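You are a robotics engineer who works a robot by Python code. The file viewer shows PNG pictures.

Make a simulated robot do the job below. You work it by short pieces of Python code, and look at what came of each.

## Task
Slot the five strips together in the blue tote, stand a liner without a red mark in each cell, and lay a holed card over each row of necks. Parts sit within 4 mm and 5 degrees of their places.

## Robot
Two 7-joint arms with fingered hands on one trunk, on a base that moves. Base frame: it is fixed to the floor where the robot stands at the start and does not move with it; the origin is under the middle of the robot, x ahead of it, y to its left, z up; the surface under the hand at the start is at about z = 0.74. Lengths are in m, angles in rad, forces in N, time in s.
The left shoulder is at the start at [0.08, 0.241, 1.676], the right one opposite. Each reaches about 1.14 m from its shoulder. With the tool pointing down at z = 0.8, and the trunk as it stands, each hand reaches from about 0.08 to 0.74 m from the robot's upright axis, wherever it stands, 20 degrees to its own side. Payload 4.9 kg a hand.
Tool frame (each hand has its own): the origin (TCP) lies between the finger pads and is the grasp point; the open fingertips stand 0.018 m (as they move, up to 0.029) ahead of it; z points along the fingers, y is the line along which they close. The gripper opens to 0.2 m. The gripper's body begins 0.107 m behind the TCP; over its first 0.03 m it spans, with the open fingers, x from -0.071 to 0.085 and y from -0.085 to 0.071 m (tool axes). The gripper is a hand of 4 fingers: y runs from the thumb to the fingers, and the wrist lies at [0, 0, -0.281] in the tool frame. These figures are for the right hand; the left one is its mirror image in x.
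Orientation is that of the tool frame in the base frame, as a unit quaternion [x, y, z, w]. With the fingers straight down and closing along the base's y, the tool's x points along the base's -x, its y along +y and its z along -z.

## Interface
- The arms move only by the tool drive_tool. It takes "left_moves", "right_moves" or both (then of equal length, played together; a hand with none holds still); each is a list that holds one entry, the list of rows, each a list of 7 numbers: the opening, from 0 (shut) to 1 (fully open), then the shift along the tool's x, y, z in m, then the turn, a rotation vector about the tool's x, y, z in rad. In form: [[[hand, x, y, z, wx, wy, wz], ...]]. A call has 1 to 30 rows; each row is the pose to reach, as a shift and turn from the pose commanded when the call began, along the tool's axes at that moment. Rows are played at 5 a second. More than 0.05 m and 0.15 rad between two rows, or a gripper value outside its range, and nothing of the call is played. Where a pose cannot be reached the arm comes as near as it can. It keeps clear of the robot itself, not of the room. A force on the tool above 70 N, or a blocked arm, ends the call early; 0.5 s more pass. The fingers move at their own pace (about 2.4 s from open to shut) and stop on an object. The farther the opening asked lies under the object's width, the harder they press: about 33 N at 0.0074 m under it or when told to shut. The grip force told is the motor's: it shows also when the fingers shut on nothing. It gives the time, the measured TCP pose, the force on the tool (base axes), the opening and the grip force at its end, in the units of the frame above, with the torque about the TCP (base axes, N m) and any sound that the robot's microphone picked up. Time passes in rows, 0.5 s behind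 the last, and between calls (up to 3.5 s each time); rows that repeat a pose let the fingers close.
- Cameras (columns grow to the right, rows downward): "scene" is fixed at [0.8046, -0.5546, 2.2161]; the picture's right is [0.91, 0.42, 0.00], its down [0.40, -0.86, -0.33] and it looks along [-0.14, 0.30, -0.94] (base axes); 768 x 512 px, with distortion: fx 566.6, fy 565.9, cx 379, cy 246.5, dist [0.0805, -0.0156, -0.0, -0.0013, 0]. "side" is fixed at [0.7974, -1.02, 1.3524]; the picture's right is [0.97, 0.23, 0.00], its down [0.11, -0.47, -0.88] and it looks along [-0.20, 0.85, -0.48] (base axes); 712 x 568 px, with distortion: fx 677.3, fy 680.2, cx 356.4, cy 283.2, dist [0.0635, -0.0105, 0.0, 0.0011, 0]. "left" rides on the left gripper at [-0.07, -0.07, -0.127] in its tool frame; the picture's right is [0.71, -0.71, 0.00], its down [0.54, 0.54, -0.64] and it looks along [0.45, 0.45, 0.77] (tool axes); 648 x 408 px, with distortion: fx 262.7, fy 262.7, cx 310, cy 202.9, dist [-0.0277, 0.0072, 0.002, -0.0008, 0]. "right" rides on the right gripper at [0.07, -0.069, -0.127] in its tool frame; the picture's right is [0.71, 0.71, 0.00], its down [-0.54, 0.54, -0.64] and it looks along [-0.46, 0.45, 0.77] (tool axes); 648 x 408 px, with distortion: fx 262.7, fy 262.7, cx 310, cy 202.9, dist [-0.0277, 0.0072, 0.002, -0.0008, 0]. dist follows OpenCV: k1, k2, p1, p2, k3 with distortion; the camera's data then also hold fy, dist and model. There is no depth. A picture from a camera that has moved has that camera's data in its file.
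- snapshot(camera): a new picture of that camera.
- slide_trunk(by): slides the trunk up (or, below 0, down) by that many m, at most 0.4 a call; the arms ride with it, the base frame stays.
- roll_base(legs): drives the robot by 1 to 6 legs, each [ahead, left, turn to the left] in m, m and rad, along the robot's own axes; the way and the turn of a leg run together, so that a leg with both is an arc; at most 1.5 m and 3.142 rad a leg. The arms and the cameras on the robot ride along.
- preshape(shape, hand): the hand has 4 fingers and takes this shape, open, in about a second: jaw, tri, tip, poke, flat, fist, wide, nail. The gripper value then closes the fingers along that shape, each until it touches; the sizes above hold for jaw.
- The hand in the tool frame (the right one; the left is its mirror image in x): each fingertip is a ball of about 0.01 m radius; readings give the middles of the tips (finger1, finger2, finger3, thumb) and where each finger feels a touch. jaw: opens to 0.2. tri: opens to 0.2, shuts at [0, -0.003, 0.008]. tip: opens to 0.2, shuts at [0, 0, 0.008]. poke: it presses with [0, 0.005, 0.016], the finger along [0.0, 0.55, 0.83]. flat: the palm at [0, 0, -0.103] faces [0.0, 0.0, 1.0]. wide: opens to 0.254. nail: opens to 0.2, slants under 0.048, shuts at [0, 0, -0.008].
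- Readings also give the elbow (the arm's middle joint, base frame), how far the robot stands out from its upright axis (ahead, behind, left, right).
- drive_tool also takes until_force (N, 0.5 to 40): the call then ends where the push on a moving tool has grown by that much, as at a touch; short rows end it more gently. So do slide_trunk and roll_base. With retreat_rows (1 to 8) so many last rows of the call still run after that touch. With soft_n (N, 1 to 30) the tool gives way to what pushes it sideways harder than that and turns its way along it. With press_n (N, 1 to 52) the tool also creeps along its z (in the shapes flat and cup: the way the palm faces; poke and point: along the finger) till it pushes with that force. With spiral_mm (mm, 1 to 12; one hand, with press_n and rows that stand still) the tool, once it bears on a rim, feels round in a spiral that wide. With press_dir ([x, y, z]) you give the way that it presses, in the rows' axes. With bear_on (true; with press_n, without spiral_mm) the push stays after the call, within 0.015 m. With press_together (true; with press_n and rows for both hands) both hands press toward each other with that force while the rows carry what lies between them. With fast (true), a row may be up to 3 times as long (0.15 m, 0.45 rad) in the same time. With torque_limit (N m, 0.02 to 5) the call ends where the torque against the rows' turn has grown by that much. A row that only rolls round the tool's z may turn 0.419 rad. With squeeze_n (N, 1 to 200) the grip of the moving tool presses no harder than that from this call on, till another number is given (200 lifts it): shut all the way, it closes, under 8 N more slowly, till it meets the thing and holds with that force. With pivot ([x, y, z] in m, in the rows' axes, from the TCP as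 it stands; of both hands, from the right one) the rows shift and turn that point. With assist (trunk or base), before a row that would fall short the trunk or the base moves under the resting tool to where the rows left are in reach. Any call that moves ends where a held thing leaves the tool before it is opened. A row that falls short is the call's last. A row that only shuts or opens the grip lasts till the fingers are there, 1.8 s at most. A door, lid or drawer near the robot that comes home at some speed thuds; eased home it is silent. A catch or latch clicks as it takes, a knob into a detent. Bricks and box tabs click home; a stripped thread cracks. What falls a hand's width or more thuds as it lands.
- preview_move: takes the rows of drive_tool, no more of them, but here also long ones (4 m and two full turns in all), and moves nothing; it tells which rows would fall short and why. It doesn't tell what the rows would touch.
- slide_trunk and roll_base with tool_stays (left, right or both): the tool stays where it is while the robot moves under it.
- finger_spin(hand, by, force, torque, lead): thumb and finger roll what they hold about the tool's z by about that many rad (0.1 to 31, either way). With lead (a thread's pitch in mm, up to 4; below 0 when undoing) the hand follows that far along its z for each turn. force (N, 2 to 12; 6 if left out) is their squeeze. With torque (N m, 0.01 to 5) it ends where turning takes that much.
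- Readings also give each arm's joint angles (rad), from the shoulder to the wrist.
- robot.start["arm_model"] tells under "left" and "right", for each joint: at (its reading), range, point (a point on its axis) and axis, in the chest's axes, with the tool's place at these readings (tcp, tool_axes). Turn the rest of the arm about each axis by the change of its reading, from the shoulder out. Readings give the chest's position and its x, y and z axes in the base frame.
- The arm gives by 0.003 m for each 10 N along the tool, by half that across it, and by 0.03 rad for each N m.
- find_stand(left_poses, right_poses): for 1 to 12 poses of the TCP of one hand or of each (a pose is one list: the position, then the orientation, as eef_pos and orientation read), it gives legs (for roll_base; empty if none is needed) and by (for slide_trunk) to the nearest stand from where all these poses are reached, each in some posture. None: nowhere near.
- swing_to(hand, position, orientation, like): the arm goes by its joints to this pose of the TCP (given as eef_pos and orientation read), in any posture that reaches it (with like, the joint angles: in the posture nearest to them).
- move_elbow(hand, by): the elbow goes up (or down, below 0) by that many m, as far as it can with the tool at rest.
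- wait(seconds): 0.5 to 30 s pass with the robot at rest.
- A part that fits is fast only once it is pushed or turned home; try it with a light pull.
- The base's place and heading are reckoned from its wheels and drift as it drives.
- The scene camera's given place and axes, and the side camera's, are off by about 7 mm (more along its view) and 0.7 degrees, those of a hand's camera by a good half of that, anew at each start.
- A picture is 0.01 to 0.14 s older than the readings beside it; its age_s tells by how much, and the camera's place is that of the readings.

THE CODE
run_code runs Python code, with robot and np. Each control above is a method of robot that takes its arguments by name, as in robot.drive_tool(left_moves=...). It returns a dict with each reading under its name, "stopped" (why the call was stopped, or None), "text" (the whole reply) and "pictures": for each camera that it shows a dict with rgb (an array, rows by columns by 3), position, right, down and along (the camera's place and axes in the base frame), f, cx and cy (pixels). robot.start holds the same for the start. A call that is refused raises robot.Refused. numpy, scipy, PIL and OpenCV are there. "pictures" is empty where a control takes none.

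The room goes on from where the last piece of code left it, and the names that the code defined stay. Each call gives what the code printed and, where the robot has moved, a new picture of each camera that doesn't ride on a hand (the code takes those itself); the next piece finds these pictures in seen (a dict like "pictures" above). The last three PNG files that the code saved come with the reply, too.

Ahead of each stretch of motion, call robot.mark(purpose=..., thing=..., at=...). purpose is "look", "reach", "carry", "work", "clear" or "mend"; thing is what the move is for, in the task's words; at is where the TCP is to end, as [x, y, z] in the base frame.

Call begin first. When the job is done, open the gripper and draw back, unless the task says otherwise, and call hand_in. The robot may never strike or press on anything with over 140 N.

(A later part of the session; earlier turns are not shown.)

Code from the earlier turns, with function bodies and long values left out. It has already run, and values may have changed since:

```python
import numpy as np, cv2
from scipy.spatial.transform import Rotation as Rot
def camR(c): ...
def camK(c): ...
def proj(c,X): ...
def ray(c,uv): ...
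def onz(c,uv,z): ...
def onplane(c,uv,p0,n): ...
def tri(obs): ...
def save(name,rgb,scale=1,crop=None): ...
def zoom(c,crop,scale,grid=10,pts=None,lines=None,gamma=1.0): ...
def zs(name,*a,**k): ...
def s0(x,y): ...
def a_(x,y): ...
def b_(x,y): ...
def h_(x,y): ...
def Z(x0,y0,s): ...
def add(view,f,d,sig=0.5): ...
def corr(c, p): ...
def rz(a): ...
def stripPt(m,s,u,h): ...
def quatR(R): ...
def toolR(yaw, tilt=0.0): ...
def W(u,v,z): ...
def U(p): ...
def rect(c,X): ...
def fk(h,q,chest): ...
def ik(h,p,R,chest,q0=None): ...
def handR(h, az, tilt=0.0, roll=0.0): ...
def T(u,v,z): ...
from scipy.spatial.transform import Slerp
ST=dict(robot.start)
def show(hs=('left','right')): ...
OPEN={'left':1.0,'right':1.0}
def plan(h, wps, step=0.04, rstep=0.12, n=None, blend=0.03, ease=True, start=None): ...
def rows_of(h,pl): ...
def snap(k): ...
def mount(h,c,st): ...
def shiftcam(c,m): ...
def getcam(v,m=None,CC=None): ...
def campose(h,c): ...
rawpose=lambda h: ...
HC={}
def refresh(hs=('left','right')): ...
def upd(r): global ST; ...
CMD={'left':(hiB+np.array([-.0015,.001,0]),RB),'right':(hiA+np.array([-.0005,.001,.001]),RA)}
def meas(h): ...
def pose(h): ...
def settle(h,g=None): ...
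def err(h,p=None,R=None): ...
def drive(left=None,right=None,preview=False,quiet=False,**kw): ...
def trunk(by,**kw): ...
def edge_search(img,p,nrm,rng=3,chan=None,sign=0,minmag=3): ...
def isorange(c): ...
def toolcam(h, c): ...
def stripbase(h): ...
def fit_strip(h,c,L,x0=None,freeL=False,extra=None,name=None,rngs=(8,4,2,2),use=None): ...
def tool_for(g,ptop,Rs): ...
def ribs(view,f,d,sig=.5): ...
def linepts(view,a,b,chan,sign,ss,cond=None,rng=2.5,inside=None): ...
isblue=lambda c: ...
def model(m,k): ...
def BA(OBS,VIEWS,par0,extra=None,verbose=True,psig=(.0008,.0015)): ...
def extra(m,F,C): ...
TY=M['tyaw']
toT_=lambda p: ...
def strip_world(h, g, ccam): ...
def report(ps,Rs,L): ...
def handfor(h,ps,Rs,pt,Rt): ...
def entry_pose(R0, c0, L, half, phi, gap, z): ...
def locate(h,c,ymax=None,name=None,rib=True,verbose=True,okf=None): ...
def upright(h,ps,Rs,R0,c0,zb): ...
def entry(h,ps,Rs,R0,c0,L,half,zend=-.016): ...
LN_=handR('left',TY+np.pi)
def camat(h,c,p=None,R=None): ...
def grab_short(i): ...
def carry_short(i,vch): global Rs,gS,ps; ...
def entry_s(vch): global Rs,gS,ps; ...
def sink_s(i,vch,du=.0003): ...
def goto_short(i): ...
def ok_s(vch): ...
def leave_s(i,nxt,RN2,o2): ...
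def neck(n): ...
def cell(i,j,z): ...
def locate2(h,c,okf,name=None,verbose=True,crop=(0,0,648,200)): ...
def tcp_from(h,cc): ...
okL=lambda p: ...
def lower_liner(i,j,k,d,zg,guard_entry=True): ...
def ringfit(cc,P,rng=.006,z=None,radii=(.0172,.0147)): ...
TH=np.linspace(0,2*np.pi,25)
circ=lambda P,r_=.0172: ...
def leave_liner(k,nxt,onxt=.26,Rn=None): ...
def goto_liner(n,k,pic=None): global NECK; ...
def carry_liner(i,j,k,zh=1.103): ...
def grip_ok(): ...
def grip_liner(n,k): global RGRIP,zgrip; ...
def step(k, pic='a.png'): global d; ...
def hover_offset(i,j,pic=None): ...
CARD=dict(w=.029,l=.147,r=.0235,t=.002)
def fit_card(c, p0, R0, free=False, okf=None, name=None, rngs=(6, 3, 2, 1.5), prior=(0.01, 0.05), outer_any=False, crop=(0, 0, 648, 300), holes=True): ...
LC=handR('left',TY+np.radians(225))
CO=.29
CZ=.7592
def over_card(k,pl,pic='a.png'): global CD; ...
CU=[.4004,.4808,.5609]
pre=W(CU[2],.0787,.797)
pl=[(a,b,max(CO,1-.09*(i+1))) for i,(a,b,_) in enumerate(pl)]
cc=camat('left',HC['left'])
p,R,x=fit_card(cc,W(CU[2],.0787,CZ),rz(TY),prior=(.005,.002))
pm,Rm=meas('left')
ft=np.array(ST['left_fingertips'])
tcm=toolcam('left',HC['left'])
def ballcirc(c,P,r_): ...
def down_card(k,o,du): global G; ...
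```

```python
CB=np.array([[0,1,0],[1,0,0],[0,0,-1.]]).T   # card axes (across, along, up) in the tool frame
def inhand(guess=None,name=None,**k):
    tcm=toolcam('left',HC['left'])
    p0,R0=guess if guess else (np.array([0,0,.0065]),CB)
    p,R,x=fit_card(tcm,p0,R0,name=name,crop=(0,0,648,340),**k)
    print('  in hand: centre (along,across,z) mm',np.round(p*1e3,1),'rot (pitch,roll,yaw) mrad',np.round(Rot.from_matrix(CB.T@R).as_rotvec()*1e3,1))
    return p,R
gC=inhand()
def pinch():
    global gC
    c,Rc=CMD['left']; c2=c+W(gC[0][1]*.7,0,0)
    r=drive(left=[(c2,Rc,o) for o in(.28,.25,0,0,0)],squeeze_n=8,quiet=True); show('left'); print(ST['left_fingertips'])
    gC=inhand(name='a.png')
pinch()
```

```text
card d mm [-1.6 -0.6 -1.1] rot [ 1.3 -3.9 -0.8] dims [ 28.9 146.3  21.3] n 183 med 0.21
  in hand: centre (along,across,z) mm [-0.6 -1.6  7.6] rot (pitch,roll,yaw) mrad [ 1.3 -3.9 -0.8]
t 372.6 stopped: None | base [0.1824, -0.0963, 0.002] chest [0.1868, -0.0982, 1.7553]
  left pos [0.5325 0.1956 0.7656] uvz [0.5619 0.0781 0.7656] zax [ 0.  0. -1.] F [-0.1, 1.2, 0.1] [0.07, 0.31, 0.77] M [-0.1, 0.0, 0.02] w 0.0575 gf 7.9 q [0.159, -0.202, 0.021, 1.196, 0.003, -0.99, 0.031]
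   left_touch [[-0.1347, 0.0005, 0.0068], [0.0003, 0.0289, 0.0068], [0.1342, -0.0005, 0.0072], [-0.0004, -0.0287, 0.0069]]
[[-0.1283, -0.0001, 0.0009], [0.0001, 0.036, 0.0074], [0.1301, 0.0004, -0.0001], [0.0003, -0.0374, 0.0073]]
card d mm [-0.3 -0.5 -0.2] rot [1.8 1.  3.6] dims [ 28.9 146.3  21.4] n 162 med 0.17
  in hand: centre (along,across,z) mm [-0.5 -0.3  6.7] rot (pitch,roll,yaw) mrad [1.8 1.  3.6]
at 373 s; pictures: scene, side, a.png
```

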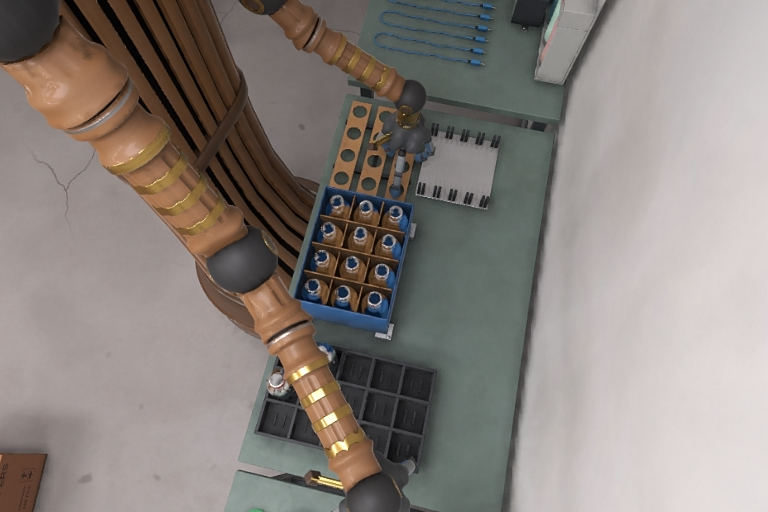

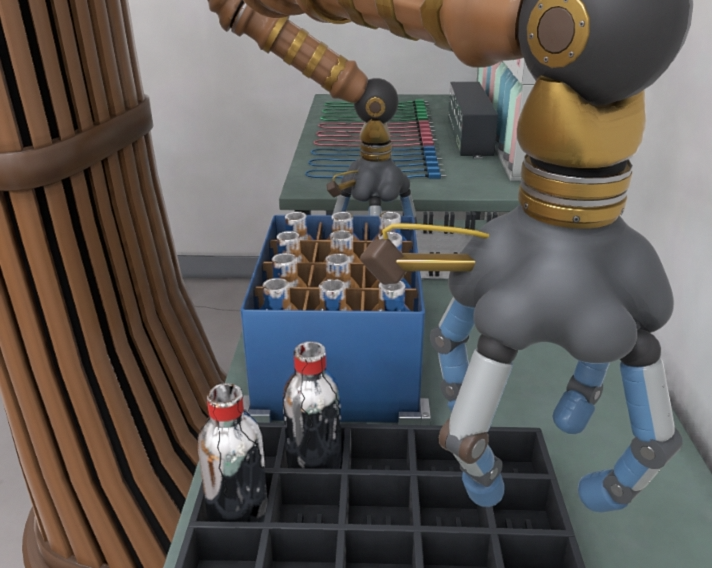

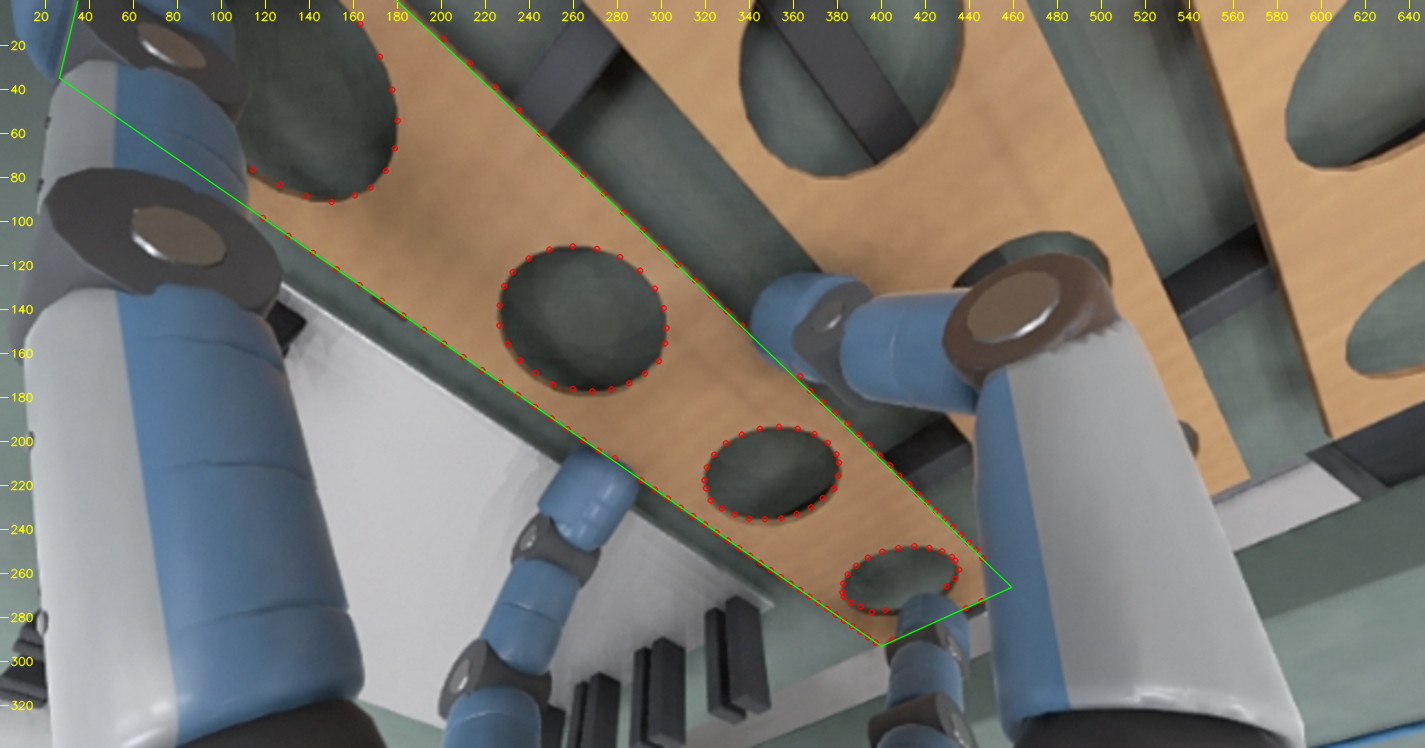

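```python
c,Rc=CMD['left']
r=drive(left=[(c,Rc,.265)]*3,squeeze_n=8,quiet=True); show('left'); print(ST['left_fingertips'])
gC=inhand(gC)
```

```text
t 373.7 stopped: None | base [0.1824, -0.0963, 0.002] chest [0.1869, -0.0981, 1.7553]
  left pos [0.5325 0.1956 0.7656] uvz [0.5619 0.0781 0.7656] zax [ 0.  0. -1.] F [-0.7, 1.1, -0.6] [-0.08, 0.18, 0.84] M [0.02, 0.01, 0.01] w 0.0569 gf 7.5 q [0.159, -0.202, 0.019, 1.196, 0.0, -0.99, 0.033]
   left_touch [None, [0.0006, 0.0292, 0.0071], None, [0.0, -0.0292, 0.0068]]
[[-0.1159, 0.0002, 0.0064], [-0.0002, 0.0359, 0.0066], [0.1216, 0.0004, 0.0037], [0.0003, -0.0374, 0.0073]]
card d mm [-0.2 -0.5  0.2] rot [ -1.7   0.7 -10.9] dims [ 28.9 146.3  21.4] n 158 med 0.14
  in hand: centre (along,across,z) mm [-0.9 -0.5  6.5] rot (pitch,roll,yaw) mrad [ 0.2  1.7 -7.3]
at 374 s; pictures: scene, side
```

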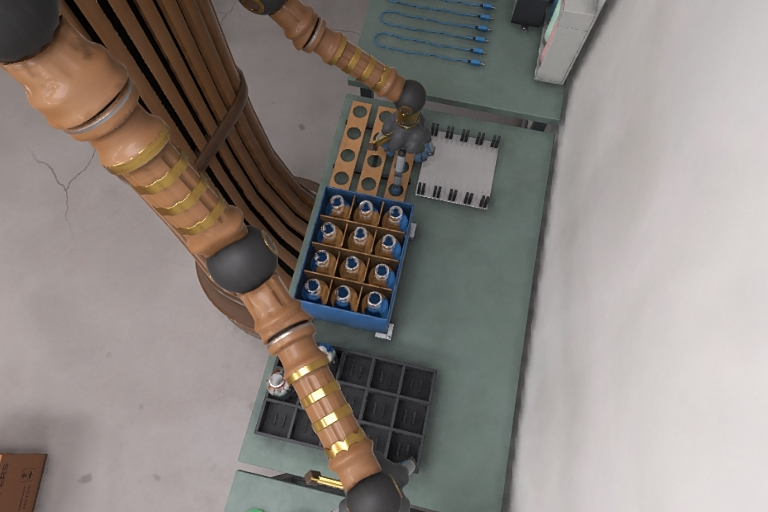

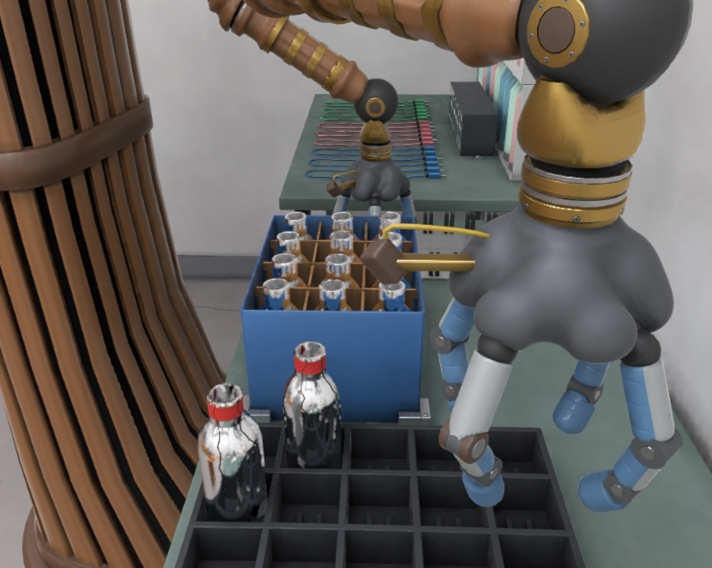

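```python
r=upd(robot.wait(seconds=1.0)); show('left'); print(ST['left_fingertips']); print(r['text'][:1500])
gC=inhand(gC,name='a.png')
```

```text
t 374.7 stopped: None | base [0.1824, -0.0963, 0.002] chest [0.1869, -0.0981, 1.7553]
  left pos [0.5325 0.1956 0.7656] uvz [0.5619 0.0781 0.7656] zax [ 0.  0. -1.] F [0.7, -0.1, 1.8] [-0.13, 0.17, 0.13] M [0.03, -0.02, 0.03] w 0.0569 gf 8.5 q [0.159, -0.202, 0.019, 1.196, 0.002, -0.99, 0.033]
   left_touch [None, [0.0005, 0.0287, 0.0072], None, [0.0005, -0.0286, 0.0074]]
[[-0.1159, 0.0002, 0.0064], [-0.0002, 0.0362, 0.0069], [0.1157, 0.0005, 0.0068], [0.0003, -0.0374, 0.0073]]
time: 374.7
left_eef_pos: [0.5338, 0.1971, 0.7662]
left_orientation: [0.626, 0.78, 0.001, -0.001]
left_ft_force: [0.7, -0.1, 1.8]
left_mean force: [-0.13, 0.17, 0.13]
left_moment: [0.03, -0.02, 0.03]
left_width: 0.0569
left_grip_force: 8.5
left_shape: tip
left_fingertips: [[-0.1159, 0.0002, 0.0064], [-0.0002, 0.0362, 0.0069], [0.1157, 0.0005, 0.0068], [0.0003, -0.0374, 0.0073]]
left_touch: [-, [0.0005, 0.0287, 0.0072], -, [0.0005, -0.0286, 0.0074]]
left_joint angles: [0.159, -0.202, 0.019, 1.196, 0.002, -0.99, 0.033]
left_elbow: [0.2093, 0.1373, 1.3084]
right_eef_pos: [0.8306, -0.6291, 1.0204]
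right_orientation: [0.283, 0.959, -0.001, -0.002]
right_ft_force: [0.4, 0.1, 0.3]
right_mean force: [-0.31, 0.16, 0.01]
right_moment: [0.04, -0.03, 0.02]
right_width: 0.0793
right_grip_force: 0.1
right_shape: jaw
right_fingertips: [[0.0485, 0.0006, 0.0089], [0.0, 0.0486, 0.0084], [-0.0495, 0.0, 0.0085], [-0.0001, -0.0489, 0.0081]]
right_joint angles: [0.183, 0.468, 0.497, 1.084, -0.218, -1.503, -1.613]
right_elbow: [0.487, -0.4001, 1.3729]
trunk travel left (down, up): [-0.772, 0.068]
robot x, y, heading: [0.1824, -0.0963, 0.002]
stands out: [0.734, 0.3, 0.42, 0.623]
chest position: [0.1869, -0.0981, 1.7553]
chest axes: [[1.0, 0.0034, -0.0029], [-0.0034, 1.0, 0.0007], [0.0029, -0.0007, 1.0]]
card d mm [-0.   0.4  0. ] rot [ 0.6  0.4 11.5] dims [ 28.9 146.3  21.5] n 159 med 0.18
  in hand: centre (along,across,z) mm [-0.5 -0.5  6.5] rot (pitch,roll,yaw) mrad [0.8 2.1 4.2]
at 375 s; pictures: scene, side, a.png
```

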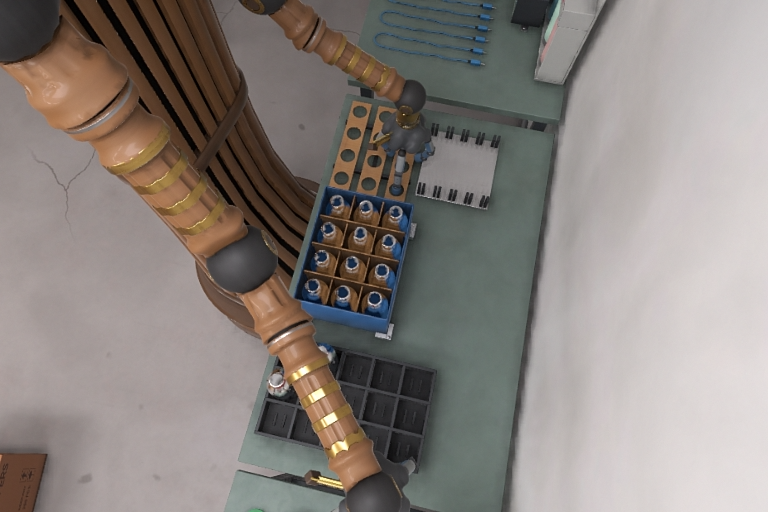

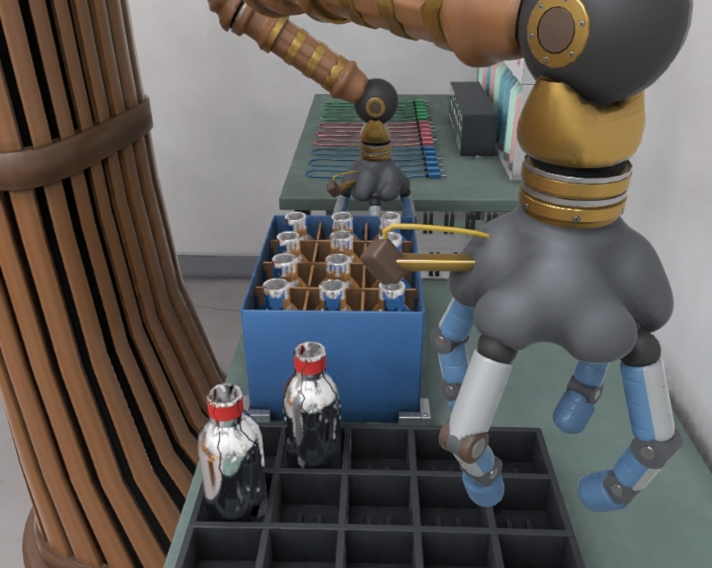

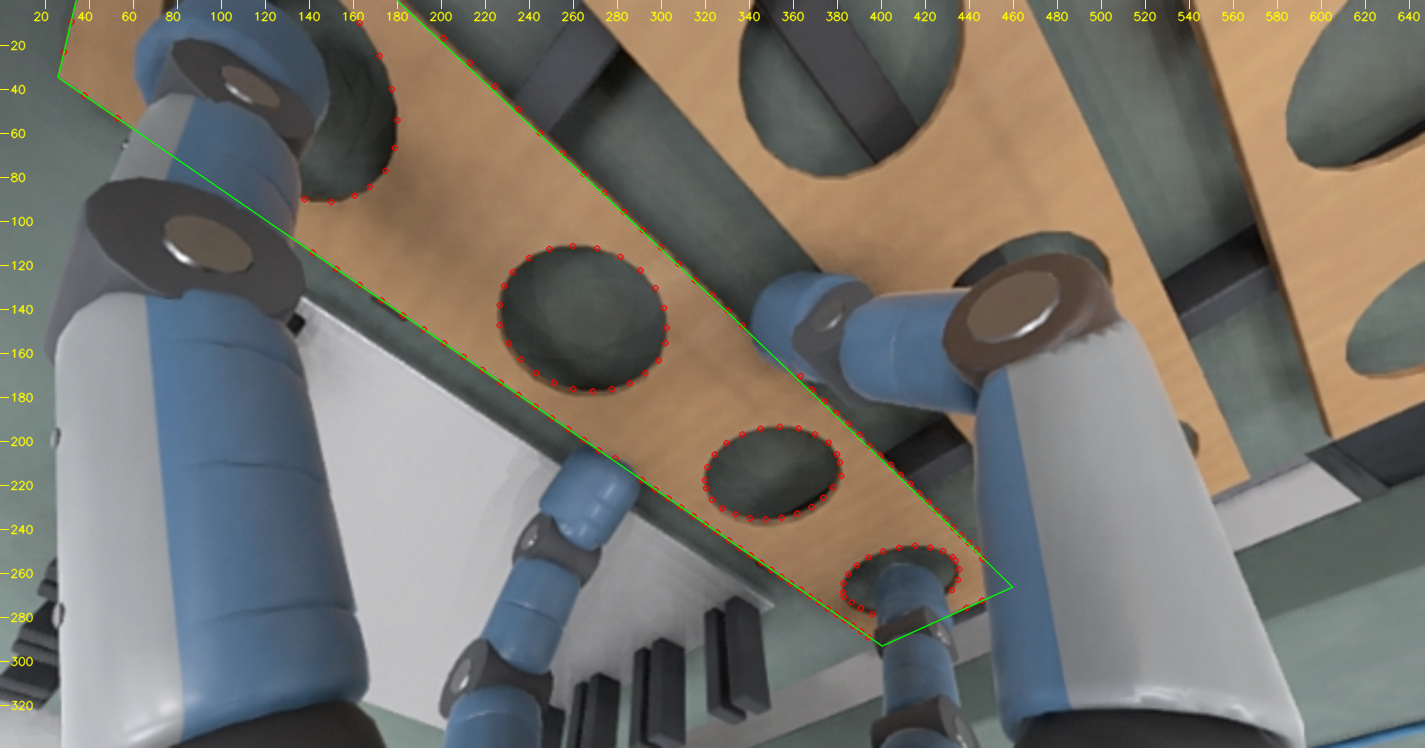

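```python
c,Rc=CMD['left']
robot.mark(purpose='mend',thing='first card',at=[float(v) for v in W(CU[2],.0787,.767)])
Rmid=Slerp([0,1],Rot.from_matrix([Rc,LN_]))
pl=[(c,Rc,.32),(c+[0,0,.004],Rc,.32),(c+[0,0,.018],Rc,.33),(c+[0,0,.036],Rc,.36),(c+[0,0,.052],Rmid(.12).as_matrix(),.42),(c+[0,0,.062],Rmid(.28).as_matrix(),.46)]
r=drive(left=pl); show('left'); print(ST['left_fingertips'])
assert ST['left_grip_force']<2
r=upd(robot.preshape(shape='jaw',hand='left')); OPEN['left']=1.0
pre=W(CU[2]+.001,.0787,.797); CO=.46
pl=plan('left',[(pre,LN_,1)],n=9); pl=[(a,b,max(CO,1-.09*(i+1))) for i,(a,b,_) in enumerate(pl)]
pl=[(np.r_[a[:2],max(a[2],.827-.03*max(0,i-3)/5)],b,o) for i,(a,b,o) in enumerate(pl)]
over_card(2,pl)
```

```text
left cam-cmd mm [-0.2 -1.   0.4] mrad [1.6 1.9 0.1] | raw-cmd mm [-0.8 -1.1 -0. ] mrad [4.3 4.2 0.3]
t 377.0 stopped: None | base [0.1824, -0.0963, 0.002] chest [0.1867, -0.098, 1.7553]
  left pos [0.5325 0.1956 0.8276] uvz [0.5619 0.0781 0.8276] zax [ 0.  0. -1.] F [0.1, -0.6, -0.2]  M [-0.03, -0.01, 0.0] w 0.0929 gf 0.0 q [0.11, -0.29, 0.045, 1.447, 0.012, -1.157, -0.169]
   left_touch [[-0.1332, 0.0013, 0.0083], None, [0.1363, -0.0007, 0.0062], None]
[[-0.1237, 0.0001, 0.003], [-0.0002, 0.0566, 0.0073], [0.1268, 0.0002, 0.0012], [-0.0003, -0.0547, 0.0072]]
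left cam-cmd mm [ 0.   0.4 -1.2] mrad [-0.5  2.2 -1.3] | raw-cmd mm [0.7 1.5 0.5] mrad [ 0.8  2.7 -0.5]
t 380.4 stopped: None | base [0.1824, -0.0963, 0.002] chest [0.1869, -0.0979, 1.7553]
  left pos [0.5324 0.1962 0.797 ] uvz [0.5619 0.0787 0.797 ] zax [-0. -0. -1.] F [-1.1, -0.3, 0.0]  M [-0.03, 0.02, 0.0] w 0.0938 gf 0.1 q [-0.012, -0.251, 0.131, 1.326, 0.038, -1.077, -0.709]
[[-0.0527, -0.0008, 0.0081], [0.0007, 0.0528, 0.0082], [0.0531, 0.0003, 0.0081], [0.0004, -0.0593, 0.0078]]
card d mm [1.1 0.4 4.3] rot [ 0.9 -0.3 -1.5] dims [ 28.9 146.3  21.5] n 12 med 0.29
card [0.562  0.0791 0.7635] card - pinch middle mm [  1.4  -3.1 -25.2] yaw -1.5
at 380 s; pictures: scene, side, a.png
```

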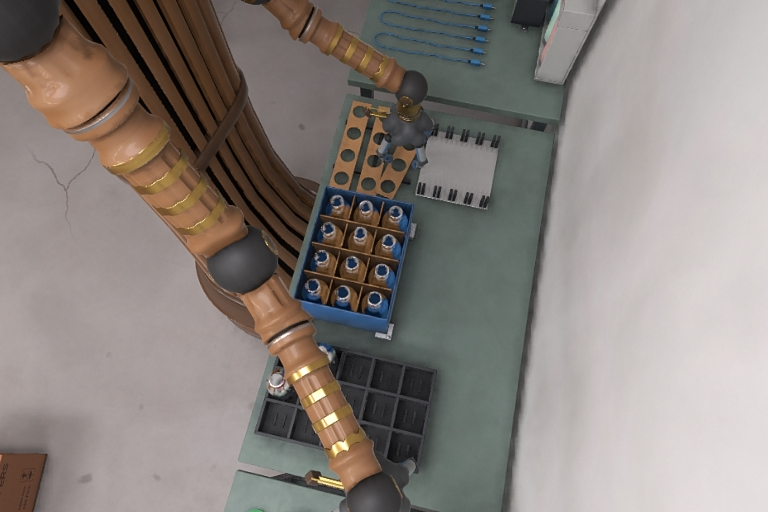

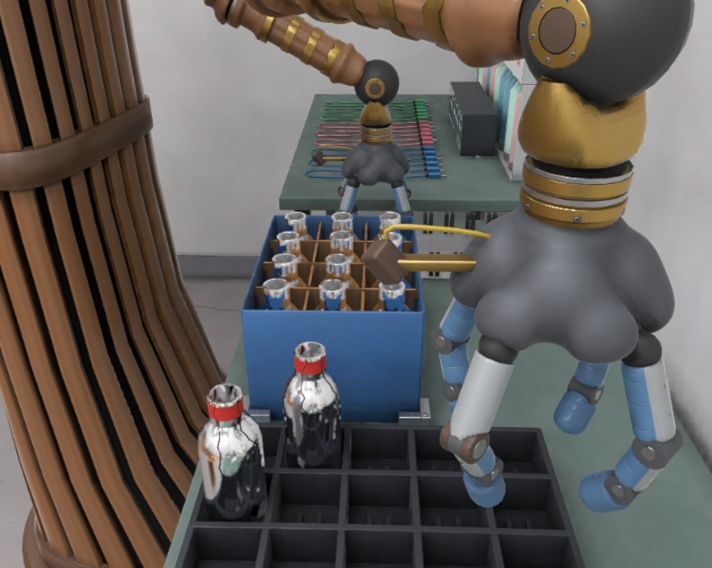

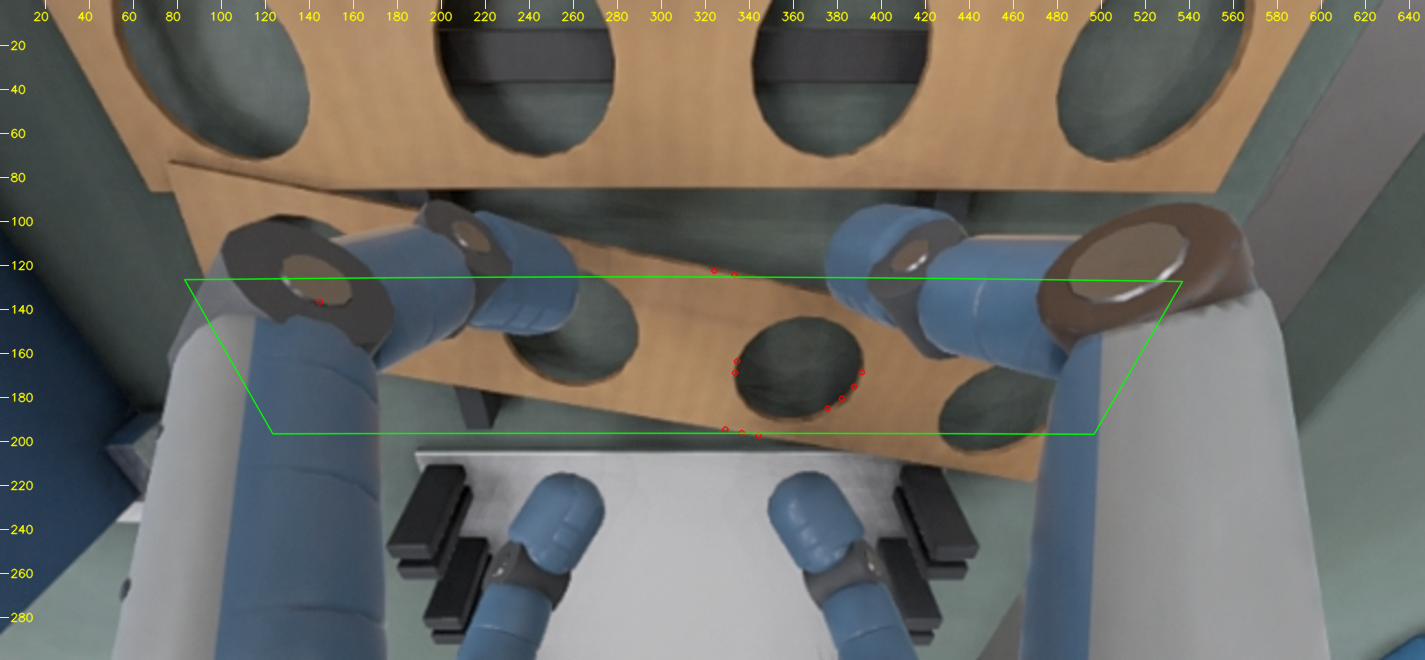

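```python
cc=camat('left',HC['left']); f=Z(0,0,2.2)
H=U(onz(cc,[f(577,328),f(798,368)],.760)); print(H)
ya=-np.arctan2(H[1,0]-H[0,0],H[1,1]-H[0,1]); print(ya)
p,R,x=fit_card(cc,W(H[:,0].mean(),H[:,1].mean(),.760),rz(TY+ya),name='a.png',prior=(.005,.02),rngs=(8,4,2,1.5))
CPOSE=(p,R); print(U(p),Rot.from_matrix(rz(TY).T@R).as_rotvec())
p1,R1_,x1=fit_card(cc,W(CU[1],.0787,CZ),rz(TY),prior=(.005,.002)); print(U(p1))
for s in(-.146,-.113,-.04,0,.02,.04,.08,.1,.146): print(s,'inner edge',U(p+R@[-.029,s,0]),'outer edge',U(p+R@[.029,s,0]),'gap',round(U(p+R@[-.029,s,0])[0]-U(p1)[0]-.029,4))
print('bar',U(onz(cc,[f(466,428),f(493,428),f(920,195),f(980,195)],.757)),'post tops',U(onz(cc,[f(388,545),f(437,545),f(930,545),f(978,545),f(428,465),f(465,465),f(902,465),f(945,465)],.79)),'plate',U(onz(cc,[f(416,452)],.744)))
zs('b.png',snap('scene'),(325,90,445,210),8,gamma=.8)
```

```text
[[0.5515 0.0452 0.76  ]
 [0.5663 0.1164 0.76  ]]
-0.20475972827413522
card d mm [ 1.8 -0.4 -0.4] rot [-4.9 31.6 -8.6] dims [ 28.9 146.3  21.3] n 125 med 0.16
[0.5606 0.0801 0.7596] [-0.0017  0.032  -0.2133]
card d mm [ 0.1 -0.3 -1.1] rot [ 5.5 -0.4  1.2] dims [ 28.9 146.3  21.4] n 112 med 0.13
[0.4809 0.0784 0.7581]
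-0.146 inner edge [ 0.5014 -0.0565  0.7612] outer edge [ 0.5581 -0.0688  0.7594] gap -0.0085
-0.113 inner edge [ 0.5084 -0.0242  0.7611] outer edge [ 0.565  -0.0365  0.7592] gap -0.0015
-0.04 inner edge [0.5238 0.0471 0.7607] outer edge [0.5805 0.0348 0.7589] gap 0.014
0 inner edge [0.5323 0.0862 0.7605] outer edge [0.589  0.0739 0.7587] gap 0.0224
0.02 inner edge [0.5365 0.1057 0.7604] outer edge [0.5932 0.0935 0.7586] gap 0.0267
0.04 inner edge [0.5408 0.1253 0.7603] outer edge [0.5974 0.113  0.7585] gap 0.0309
0.08 inner edge [0.5492 0.1644 0.7601] outer edge [0.6059 0.1521 0.7583] gap 0.0394
0.1 inner edge [0.5535 0.1839 0.76  ] outer edge [0.6101 0.1717 0.7582] gap 0.0436
0.146 inner edge [0.5632 0.2289 0.7598] outer edge [0.6199 0.2166 0.7579] gap 0.0533
bar [[ 0.5936 -0.0005  0.757 ]
 [ 0.5936  0.0093  0.757 ]
 [ 0.5119  0.1439  0.757 ]
 [ 0.5117  0.1606  0.757 ]] post tops [[ 0.6196 -0.0249  0.79  ]
 [ 0.6196 -0.0076  0.79  ]
 [ 0.6202  0.1653  0.79  ]
 [ 0.6203  0.1825  0.79  ]
 [ 0.5821 -0.0001  0.79  ]
 [ 0.5821  0.0113  0.79  ]
 [ 0.5824  0.146   0.79  ]
 [ 0.5824  0.1595  0.79  ]] plate [[ 0.6161 -0.0301  0.744 ]]
at 380 s; pictures: a.png, b.png
```

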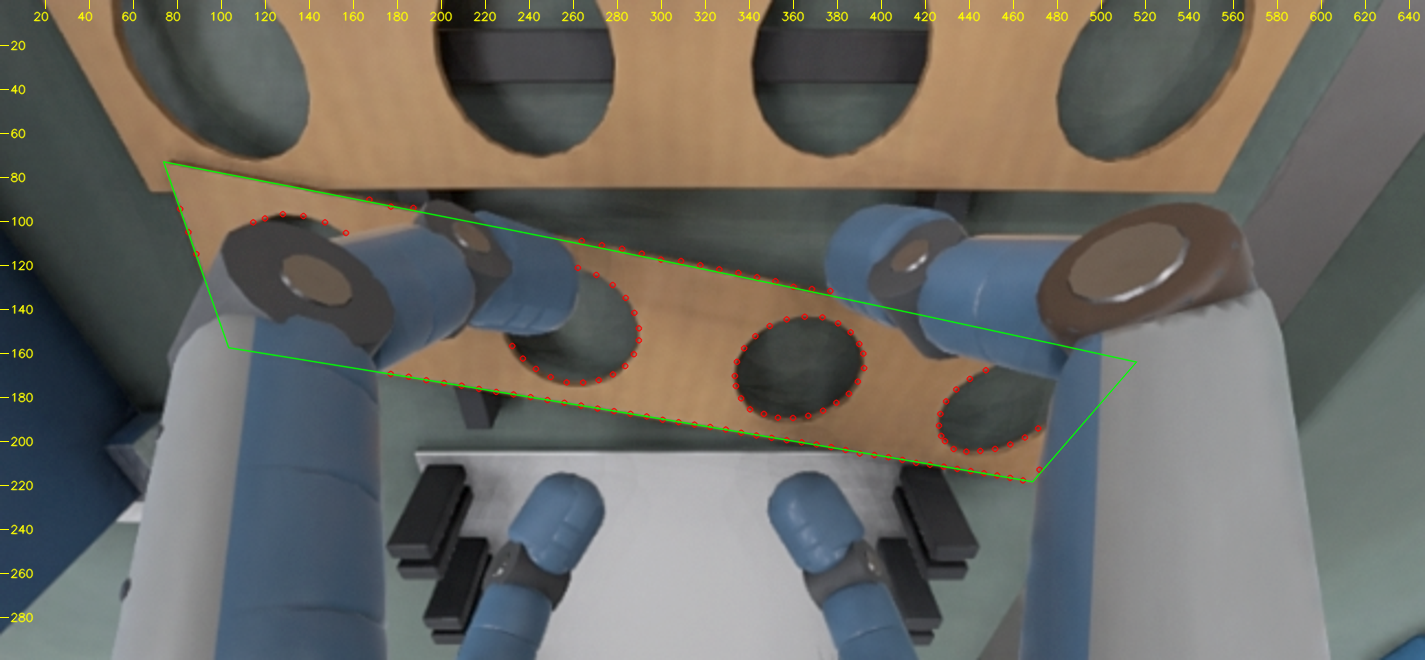

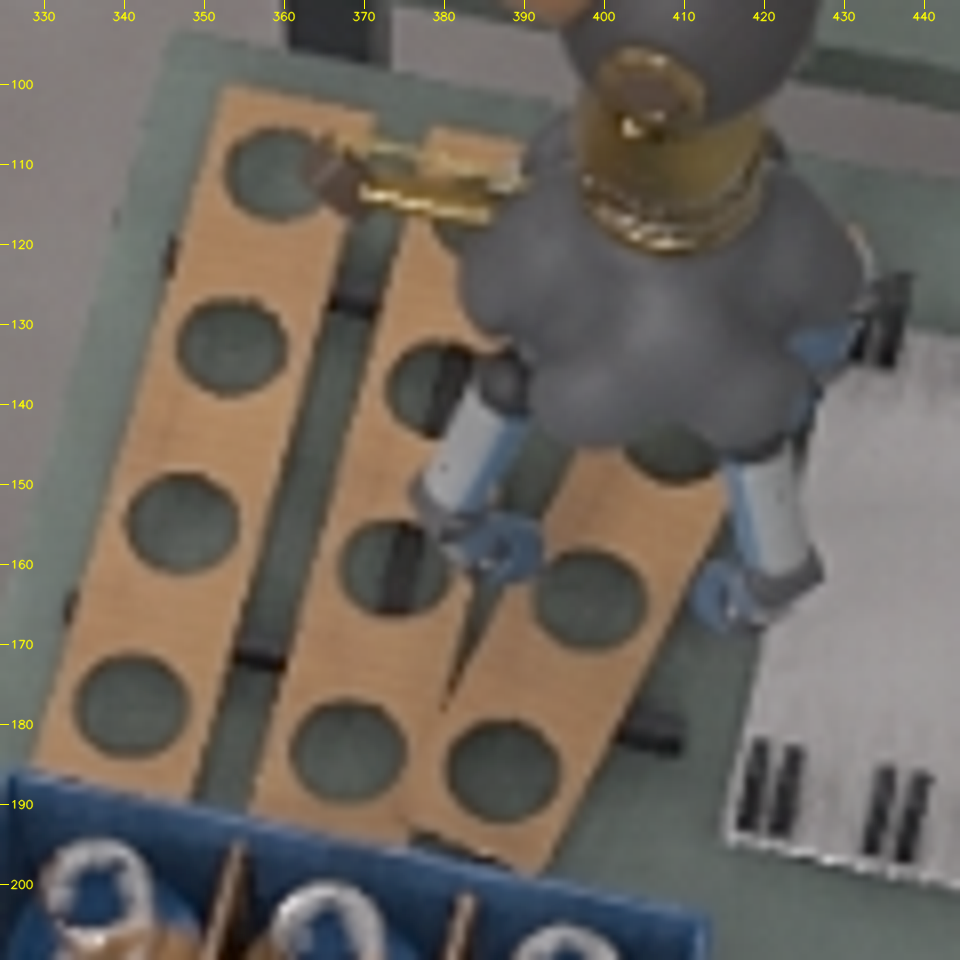

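```python
settle('left',.5)
YA=-.10; LY=handR('left',TY+np.pi+YA)
a0=W(.601,.077,.770); a1=W(.621,.077,.770)
robot.mark(purpose='mend',thing='first card',at=list(map(float,a1)))
pl=plan('left',[(a0+[0,0,.022],LY,CO),(a0,LY,CO)],step=.012,blend=.006)
r=drive(left=pl,until_force=3); show('left'); print(ST['left_fingertips'])
if not r['stopped'] and 'left_touch' not in ST:
    pl=[(a0+(a1-a0)*f,LY,CO) for f in(.2,.42,.64,.84,1)]
    r=drive(left=pl,until_force=3); show('left')
cc=camat('left',HC['left'])
zs('a.png',HC['left'],(0,0,648,340),2.2,grid=20,gamma=.85)
```

```text
left cam-cmd mm [ 0.7 -0.8 -0.2] mrad [-0.2  0.4  3.3] | raw-cmd mm [ 0.4 -0.4  0.9] mrad [-2.7  0.9  2.9]
t 383.2 stopped: None | base [0.1824, -0.0963, 0.002] chest [0.188, -0.0985, 1.7548]
  left pos [0.571  0.2028 0.77  ] uvz [0.601 0.077 0.77 ] zax [ 0.  0. -1.] F [0.0, 0.1, 0.3]  M [0.01, -0.01, -0.01] w 0.0919 gf 0.1 q [-0.023, -0.133, 0.164, 1.147, 0.028, -1.012, -0.827]
[[-0.0554, -0.0001, 0.0083], [-0.0003, 0.0545, 0.0074], [0.0561, 0.0, 0.0089], [0.0, -0.056, 0.0081]]
left cam-cmd mm [ 0.  -1.   0.7] mrad [-1.5 -1.6  2.9] | raw-cmd mm [-1.   1.2  0.5] mrad [-0.9 -2.7  2.9]
t 384.7 stopped: None | base [0.1824, -0.0963, 0.002] chest [0.188, -0.0985, 1.7548]
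  left pos [0.5905 0.2071 0.77  ] uvz [0.621 0.077 0.77 ] zax [ 0.  0. -1.] F [0.3, 0.2, -0.5]  M [-0.03, 0.0, 0.01] w 0.0919 gf 0.0 q [-0.016, -0.087, 0.176, 1.105, 0.021, -1.014, -0.843]
at 385 s; pictures: scene, side, a.png
```

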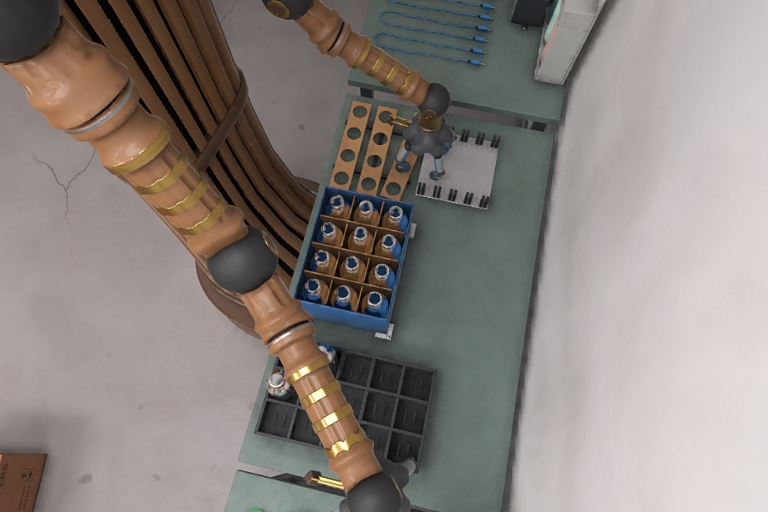

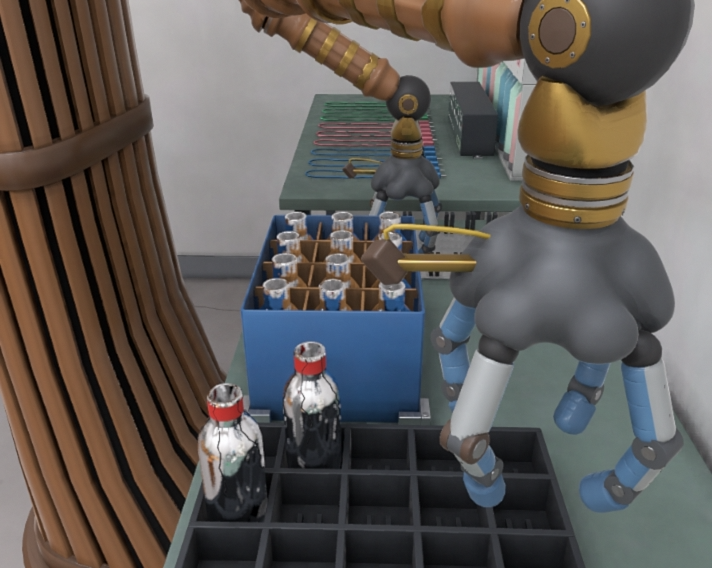

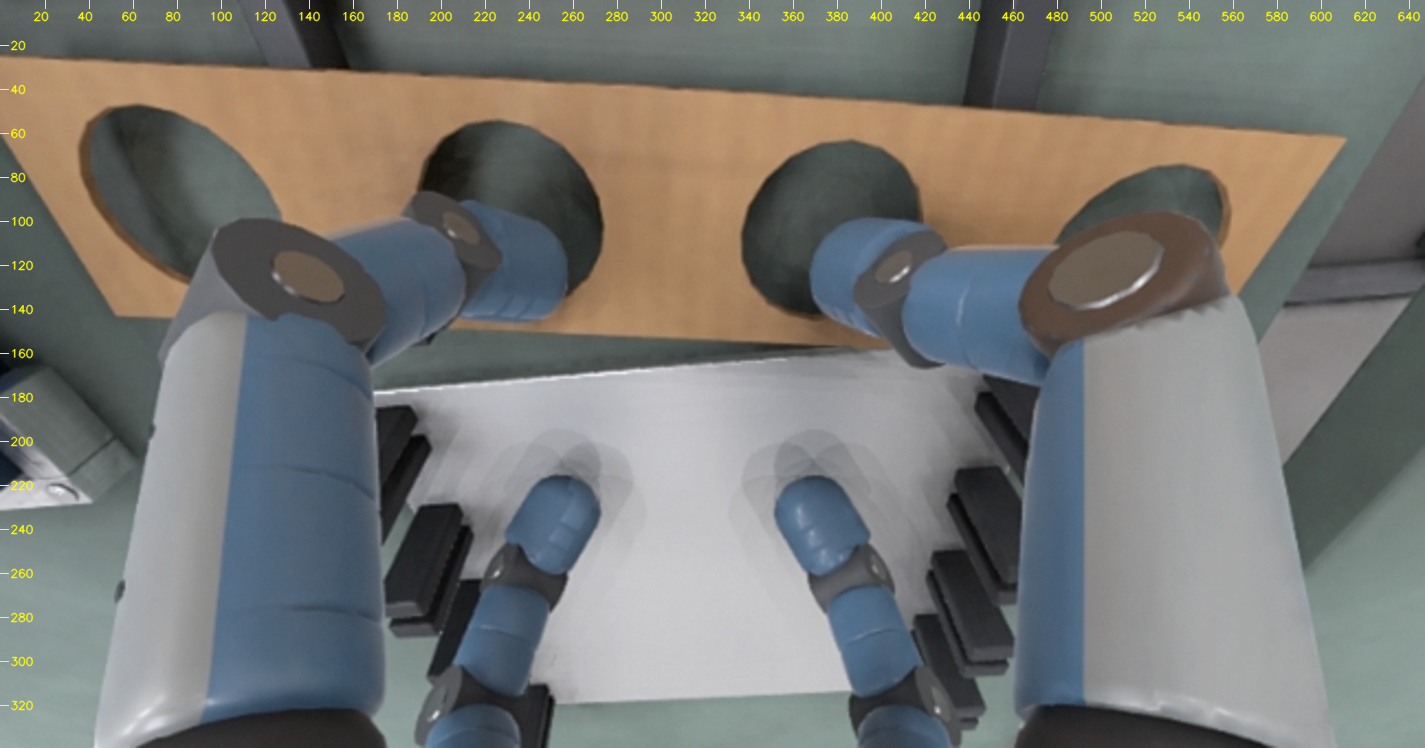

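```python
import inspect
print(CARD, CZ, CO)
print(U(pose('left')[0]), OPEN)
```

```text
{'w': 0.0289, 'l': 0.1463, 'r': 0.0215, 't': 0.002} 0.7592 0.46
[0.621 0.077 0.77 ] {'left': 0.46, 'right': 0.4}
at 385 s; pictures: none, as the robot has not moved
```

```python
HC['left']=snap('left') if False else HC['left']
cc=camat('left',HC['left'])
p,R,x=fit_card(cc,W(.568,.08,.759),rz(TY-.14),prior=(.005,.02),rngs=(8,4,2,1.5),name='a.png',crop=(0,0,648,408))
print(U(p),np.round(Rot.from_matrix(rz(TY).T@R).as_rotvec(),4))
pm,Rm=meas('left'); ft=np.array(ST['left_fingertips']); print(ft); print(np.round([U(pm+Rm@f) for f in ft],4))
print({k:v for k,v in ST.items() if k.startswith('left') })
```

```text
card d mm [ 2.3 -1.4 -0.3] rot [ 2.4 -4.5 -6.2] dims [ 28.9 146.3  21.5] n 141 med 0.19
[0.57   0.0783 0.7587] [ 0.0021 -0.0047 -0.1462]
[[-0.0554 -0.0001  0.0083]
 [-0.0003  0.0545  0.0074]
 [ 0.0561  0.      0.0089]
 [ 0.     -0.056   0.0081]]
[[0.5777 0.0421 0.7623]
 [0.6549 0.0349 0.7634]
 [0.6639 0.1128 0.7617]
 [0.585  0.1204 0.7624]]
{'left_eef_pos': [0.5895, 0.2083, 0.7705], 'left_orientation': [0.9, 0.436, 0.001, 0.001], 'left_ft_force': [0.3, 0.2, -0.5], 'left_moment': [-0.03, 0.0, 0.01], 'left_width': 0.0919, 'left_grip_force': 0.0, 'left_shape': 'jaw', 'left_fingertips': [[-0.0554, -0.0001, 0.0083], [-0.0003, 0.0545, 0.0074], [0.0561, 0.0, 0.0089], [0.0, -0.056, 0.0081]], 'left_joint angles': [-0.016, -0.087, 0.176, 1.105, 0.021, -1.014, -0.843], 'left_elbow': [0.2604, 0.1515, 1.3045], "left joints allow a turn about the tool's z of": [2.094, -3.84]}
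at 385 s; pictures: a.png
```

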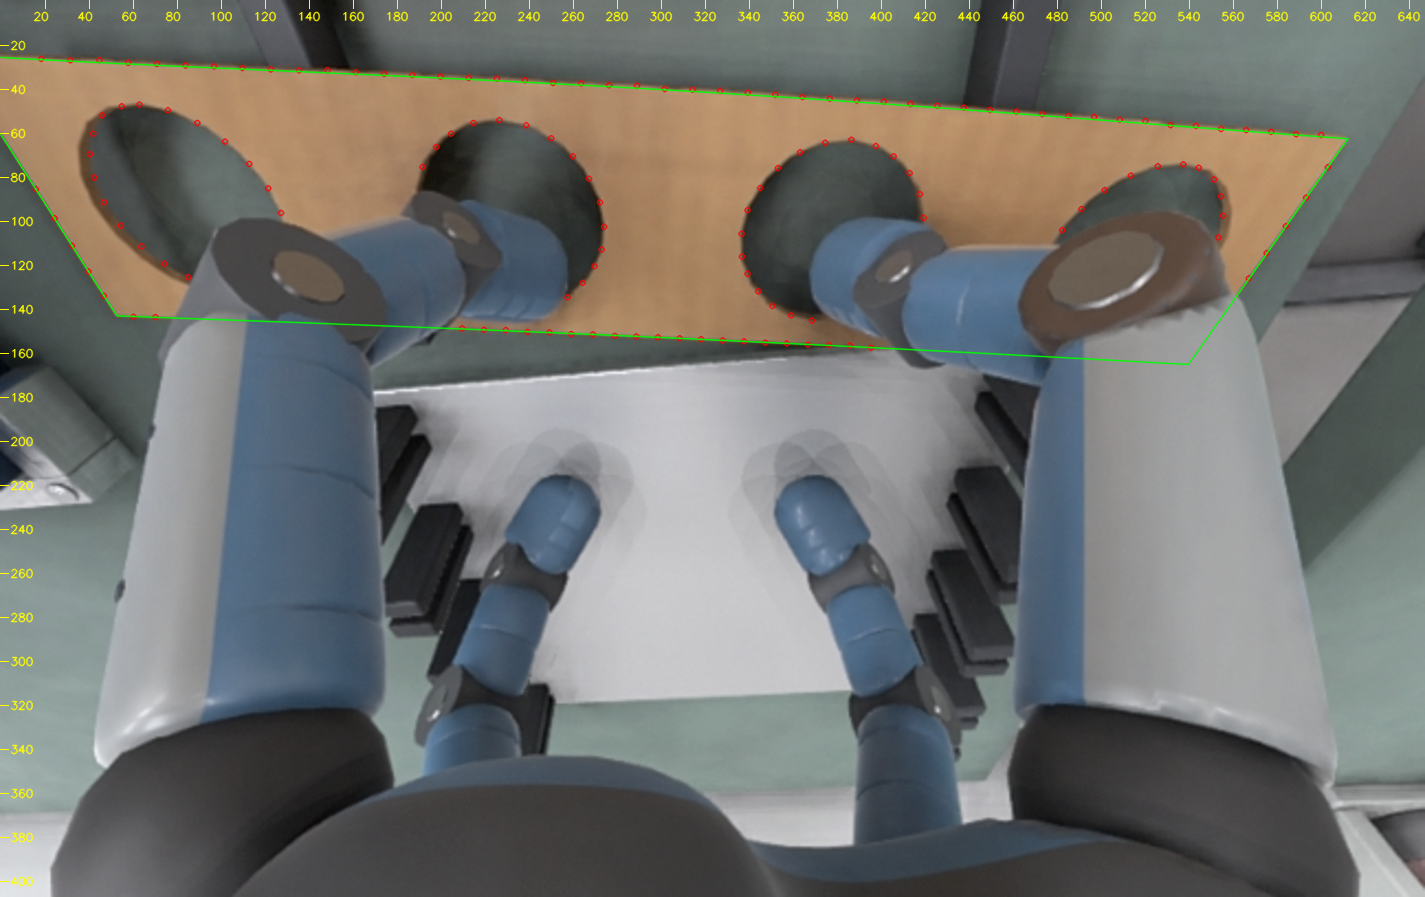

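```python
C2=p.copy(); Y2=-0.1462
LY2=handR('left',TY+np.pi+Y2)
c0,_=pose('left')
robot.mark(purpose='reach',thing='holed card',at=list(np.round(np.r_[C2[:2],.766],3)))
pl=plan('left',[(c0+W(-.006,0,.008),None,CO),(c0+W(-.010,0,.026),None,CO),(np.r_[C2[:2],.800],LY2,CO)],step=.018,blend=.006)
print(len(pl))
r=drive(left=pl,until_force=4); show('left'); print(ST['left_fingertips'], ST.get('left_touch'))
cc=camat('left',HC['left'])
p,R,x=fit_card(cc,C2,rz(TY+Y2),prior=(.005,.02),rngs=(6,3,2,1.5),name='a.png',crop=(0,0,648,408))
print(U(p),np.round(Rot.from_matrix(rz(TY).T@R).as_rotvec(),4))
pm,Rm=meas('left'); ft=np.array(ST['left_fingertips']); print(np.round([(pm+Rm@f-p)@R for f in ft],4))
```

```text
6
left cam-cmd mm [ 0.5 -1.3  1.2] mrad [-0.5 -0.2  1.7] | raw-cmd mm [ 0.5 -0.   2.5] mrad [-0.8  1.8  2.6]
t 387.7 stopped: None | base [0.1824, -0.0963, 0.002] chest [0.1873, -0.0984, 1.7531]
  left pos [0.5404 0.1975 0.8   ] uvz [0.57   0.0783 0.8   ] zax [ 0.  0. -1.] F [0.1, -0.5, 0.1]  M [-0.02, 0.02, -0.01] w 0.0919 gf 0.1 q [-0.035, -0.244, 0.143, 1.335, 0.04, -1.093, -0.843]
[[-0.0554, -0.0001, 0.0083], [-0.0003, 0.0545, 0.0074], [0.0561, 0.0, 0.0089], [0.0, -0.056, 0.0081]] None
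card d mm [-0.2  0.4  0.2] rot [0.  7.6 4. ] dims [ 28.9 146.3  21.5] n 106 med 0.15
[0.5699 0.0787 0.759 ] [ 0.0006  0.0075 -0.1422]
[[-0.039  -0.0401  0.0344]
 [ 0.0386 -0.0399  0.0358]
 [ 0.0401  0.0385  0.0343]
 [-0.0391  0.0386  0.0345]]
at 388 s; pictures: scene, side, a.png
```

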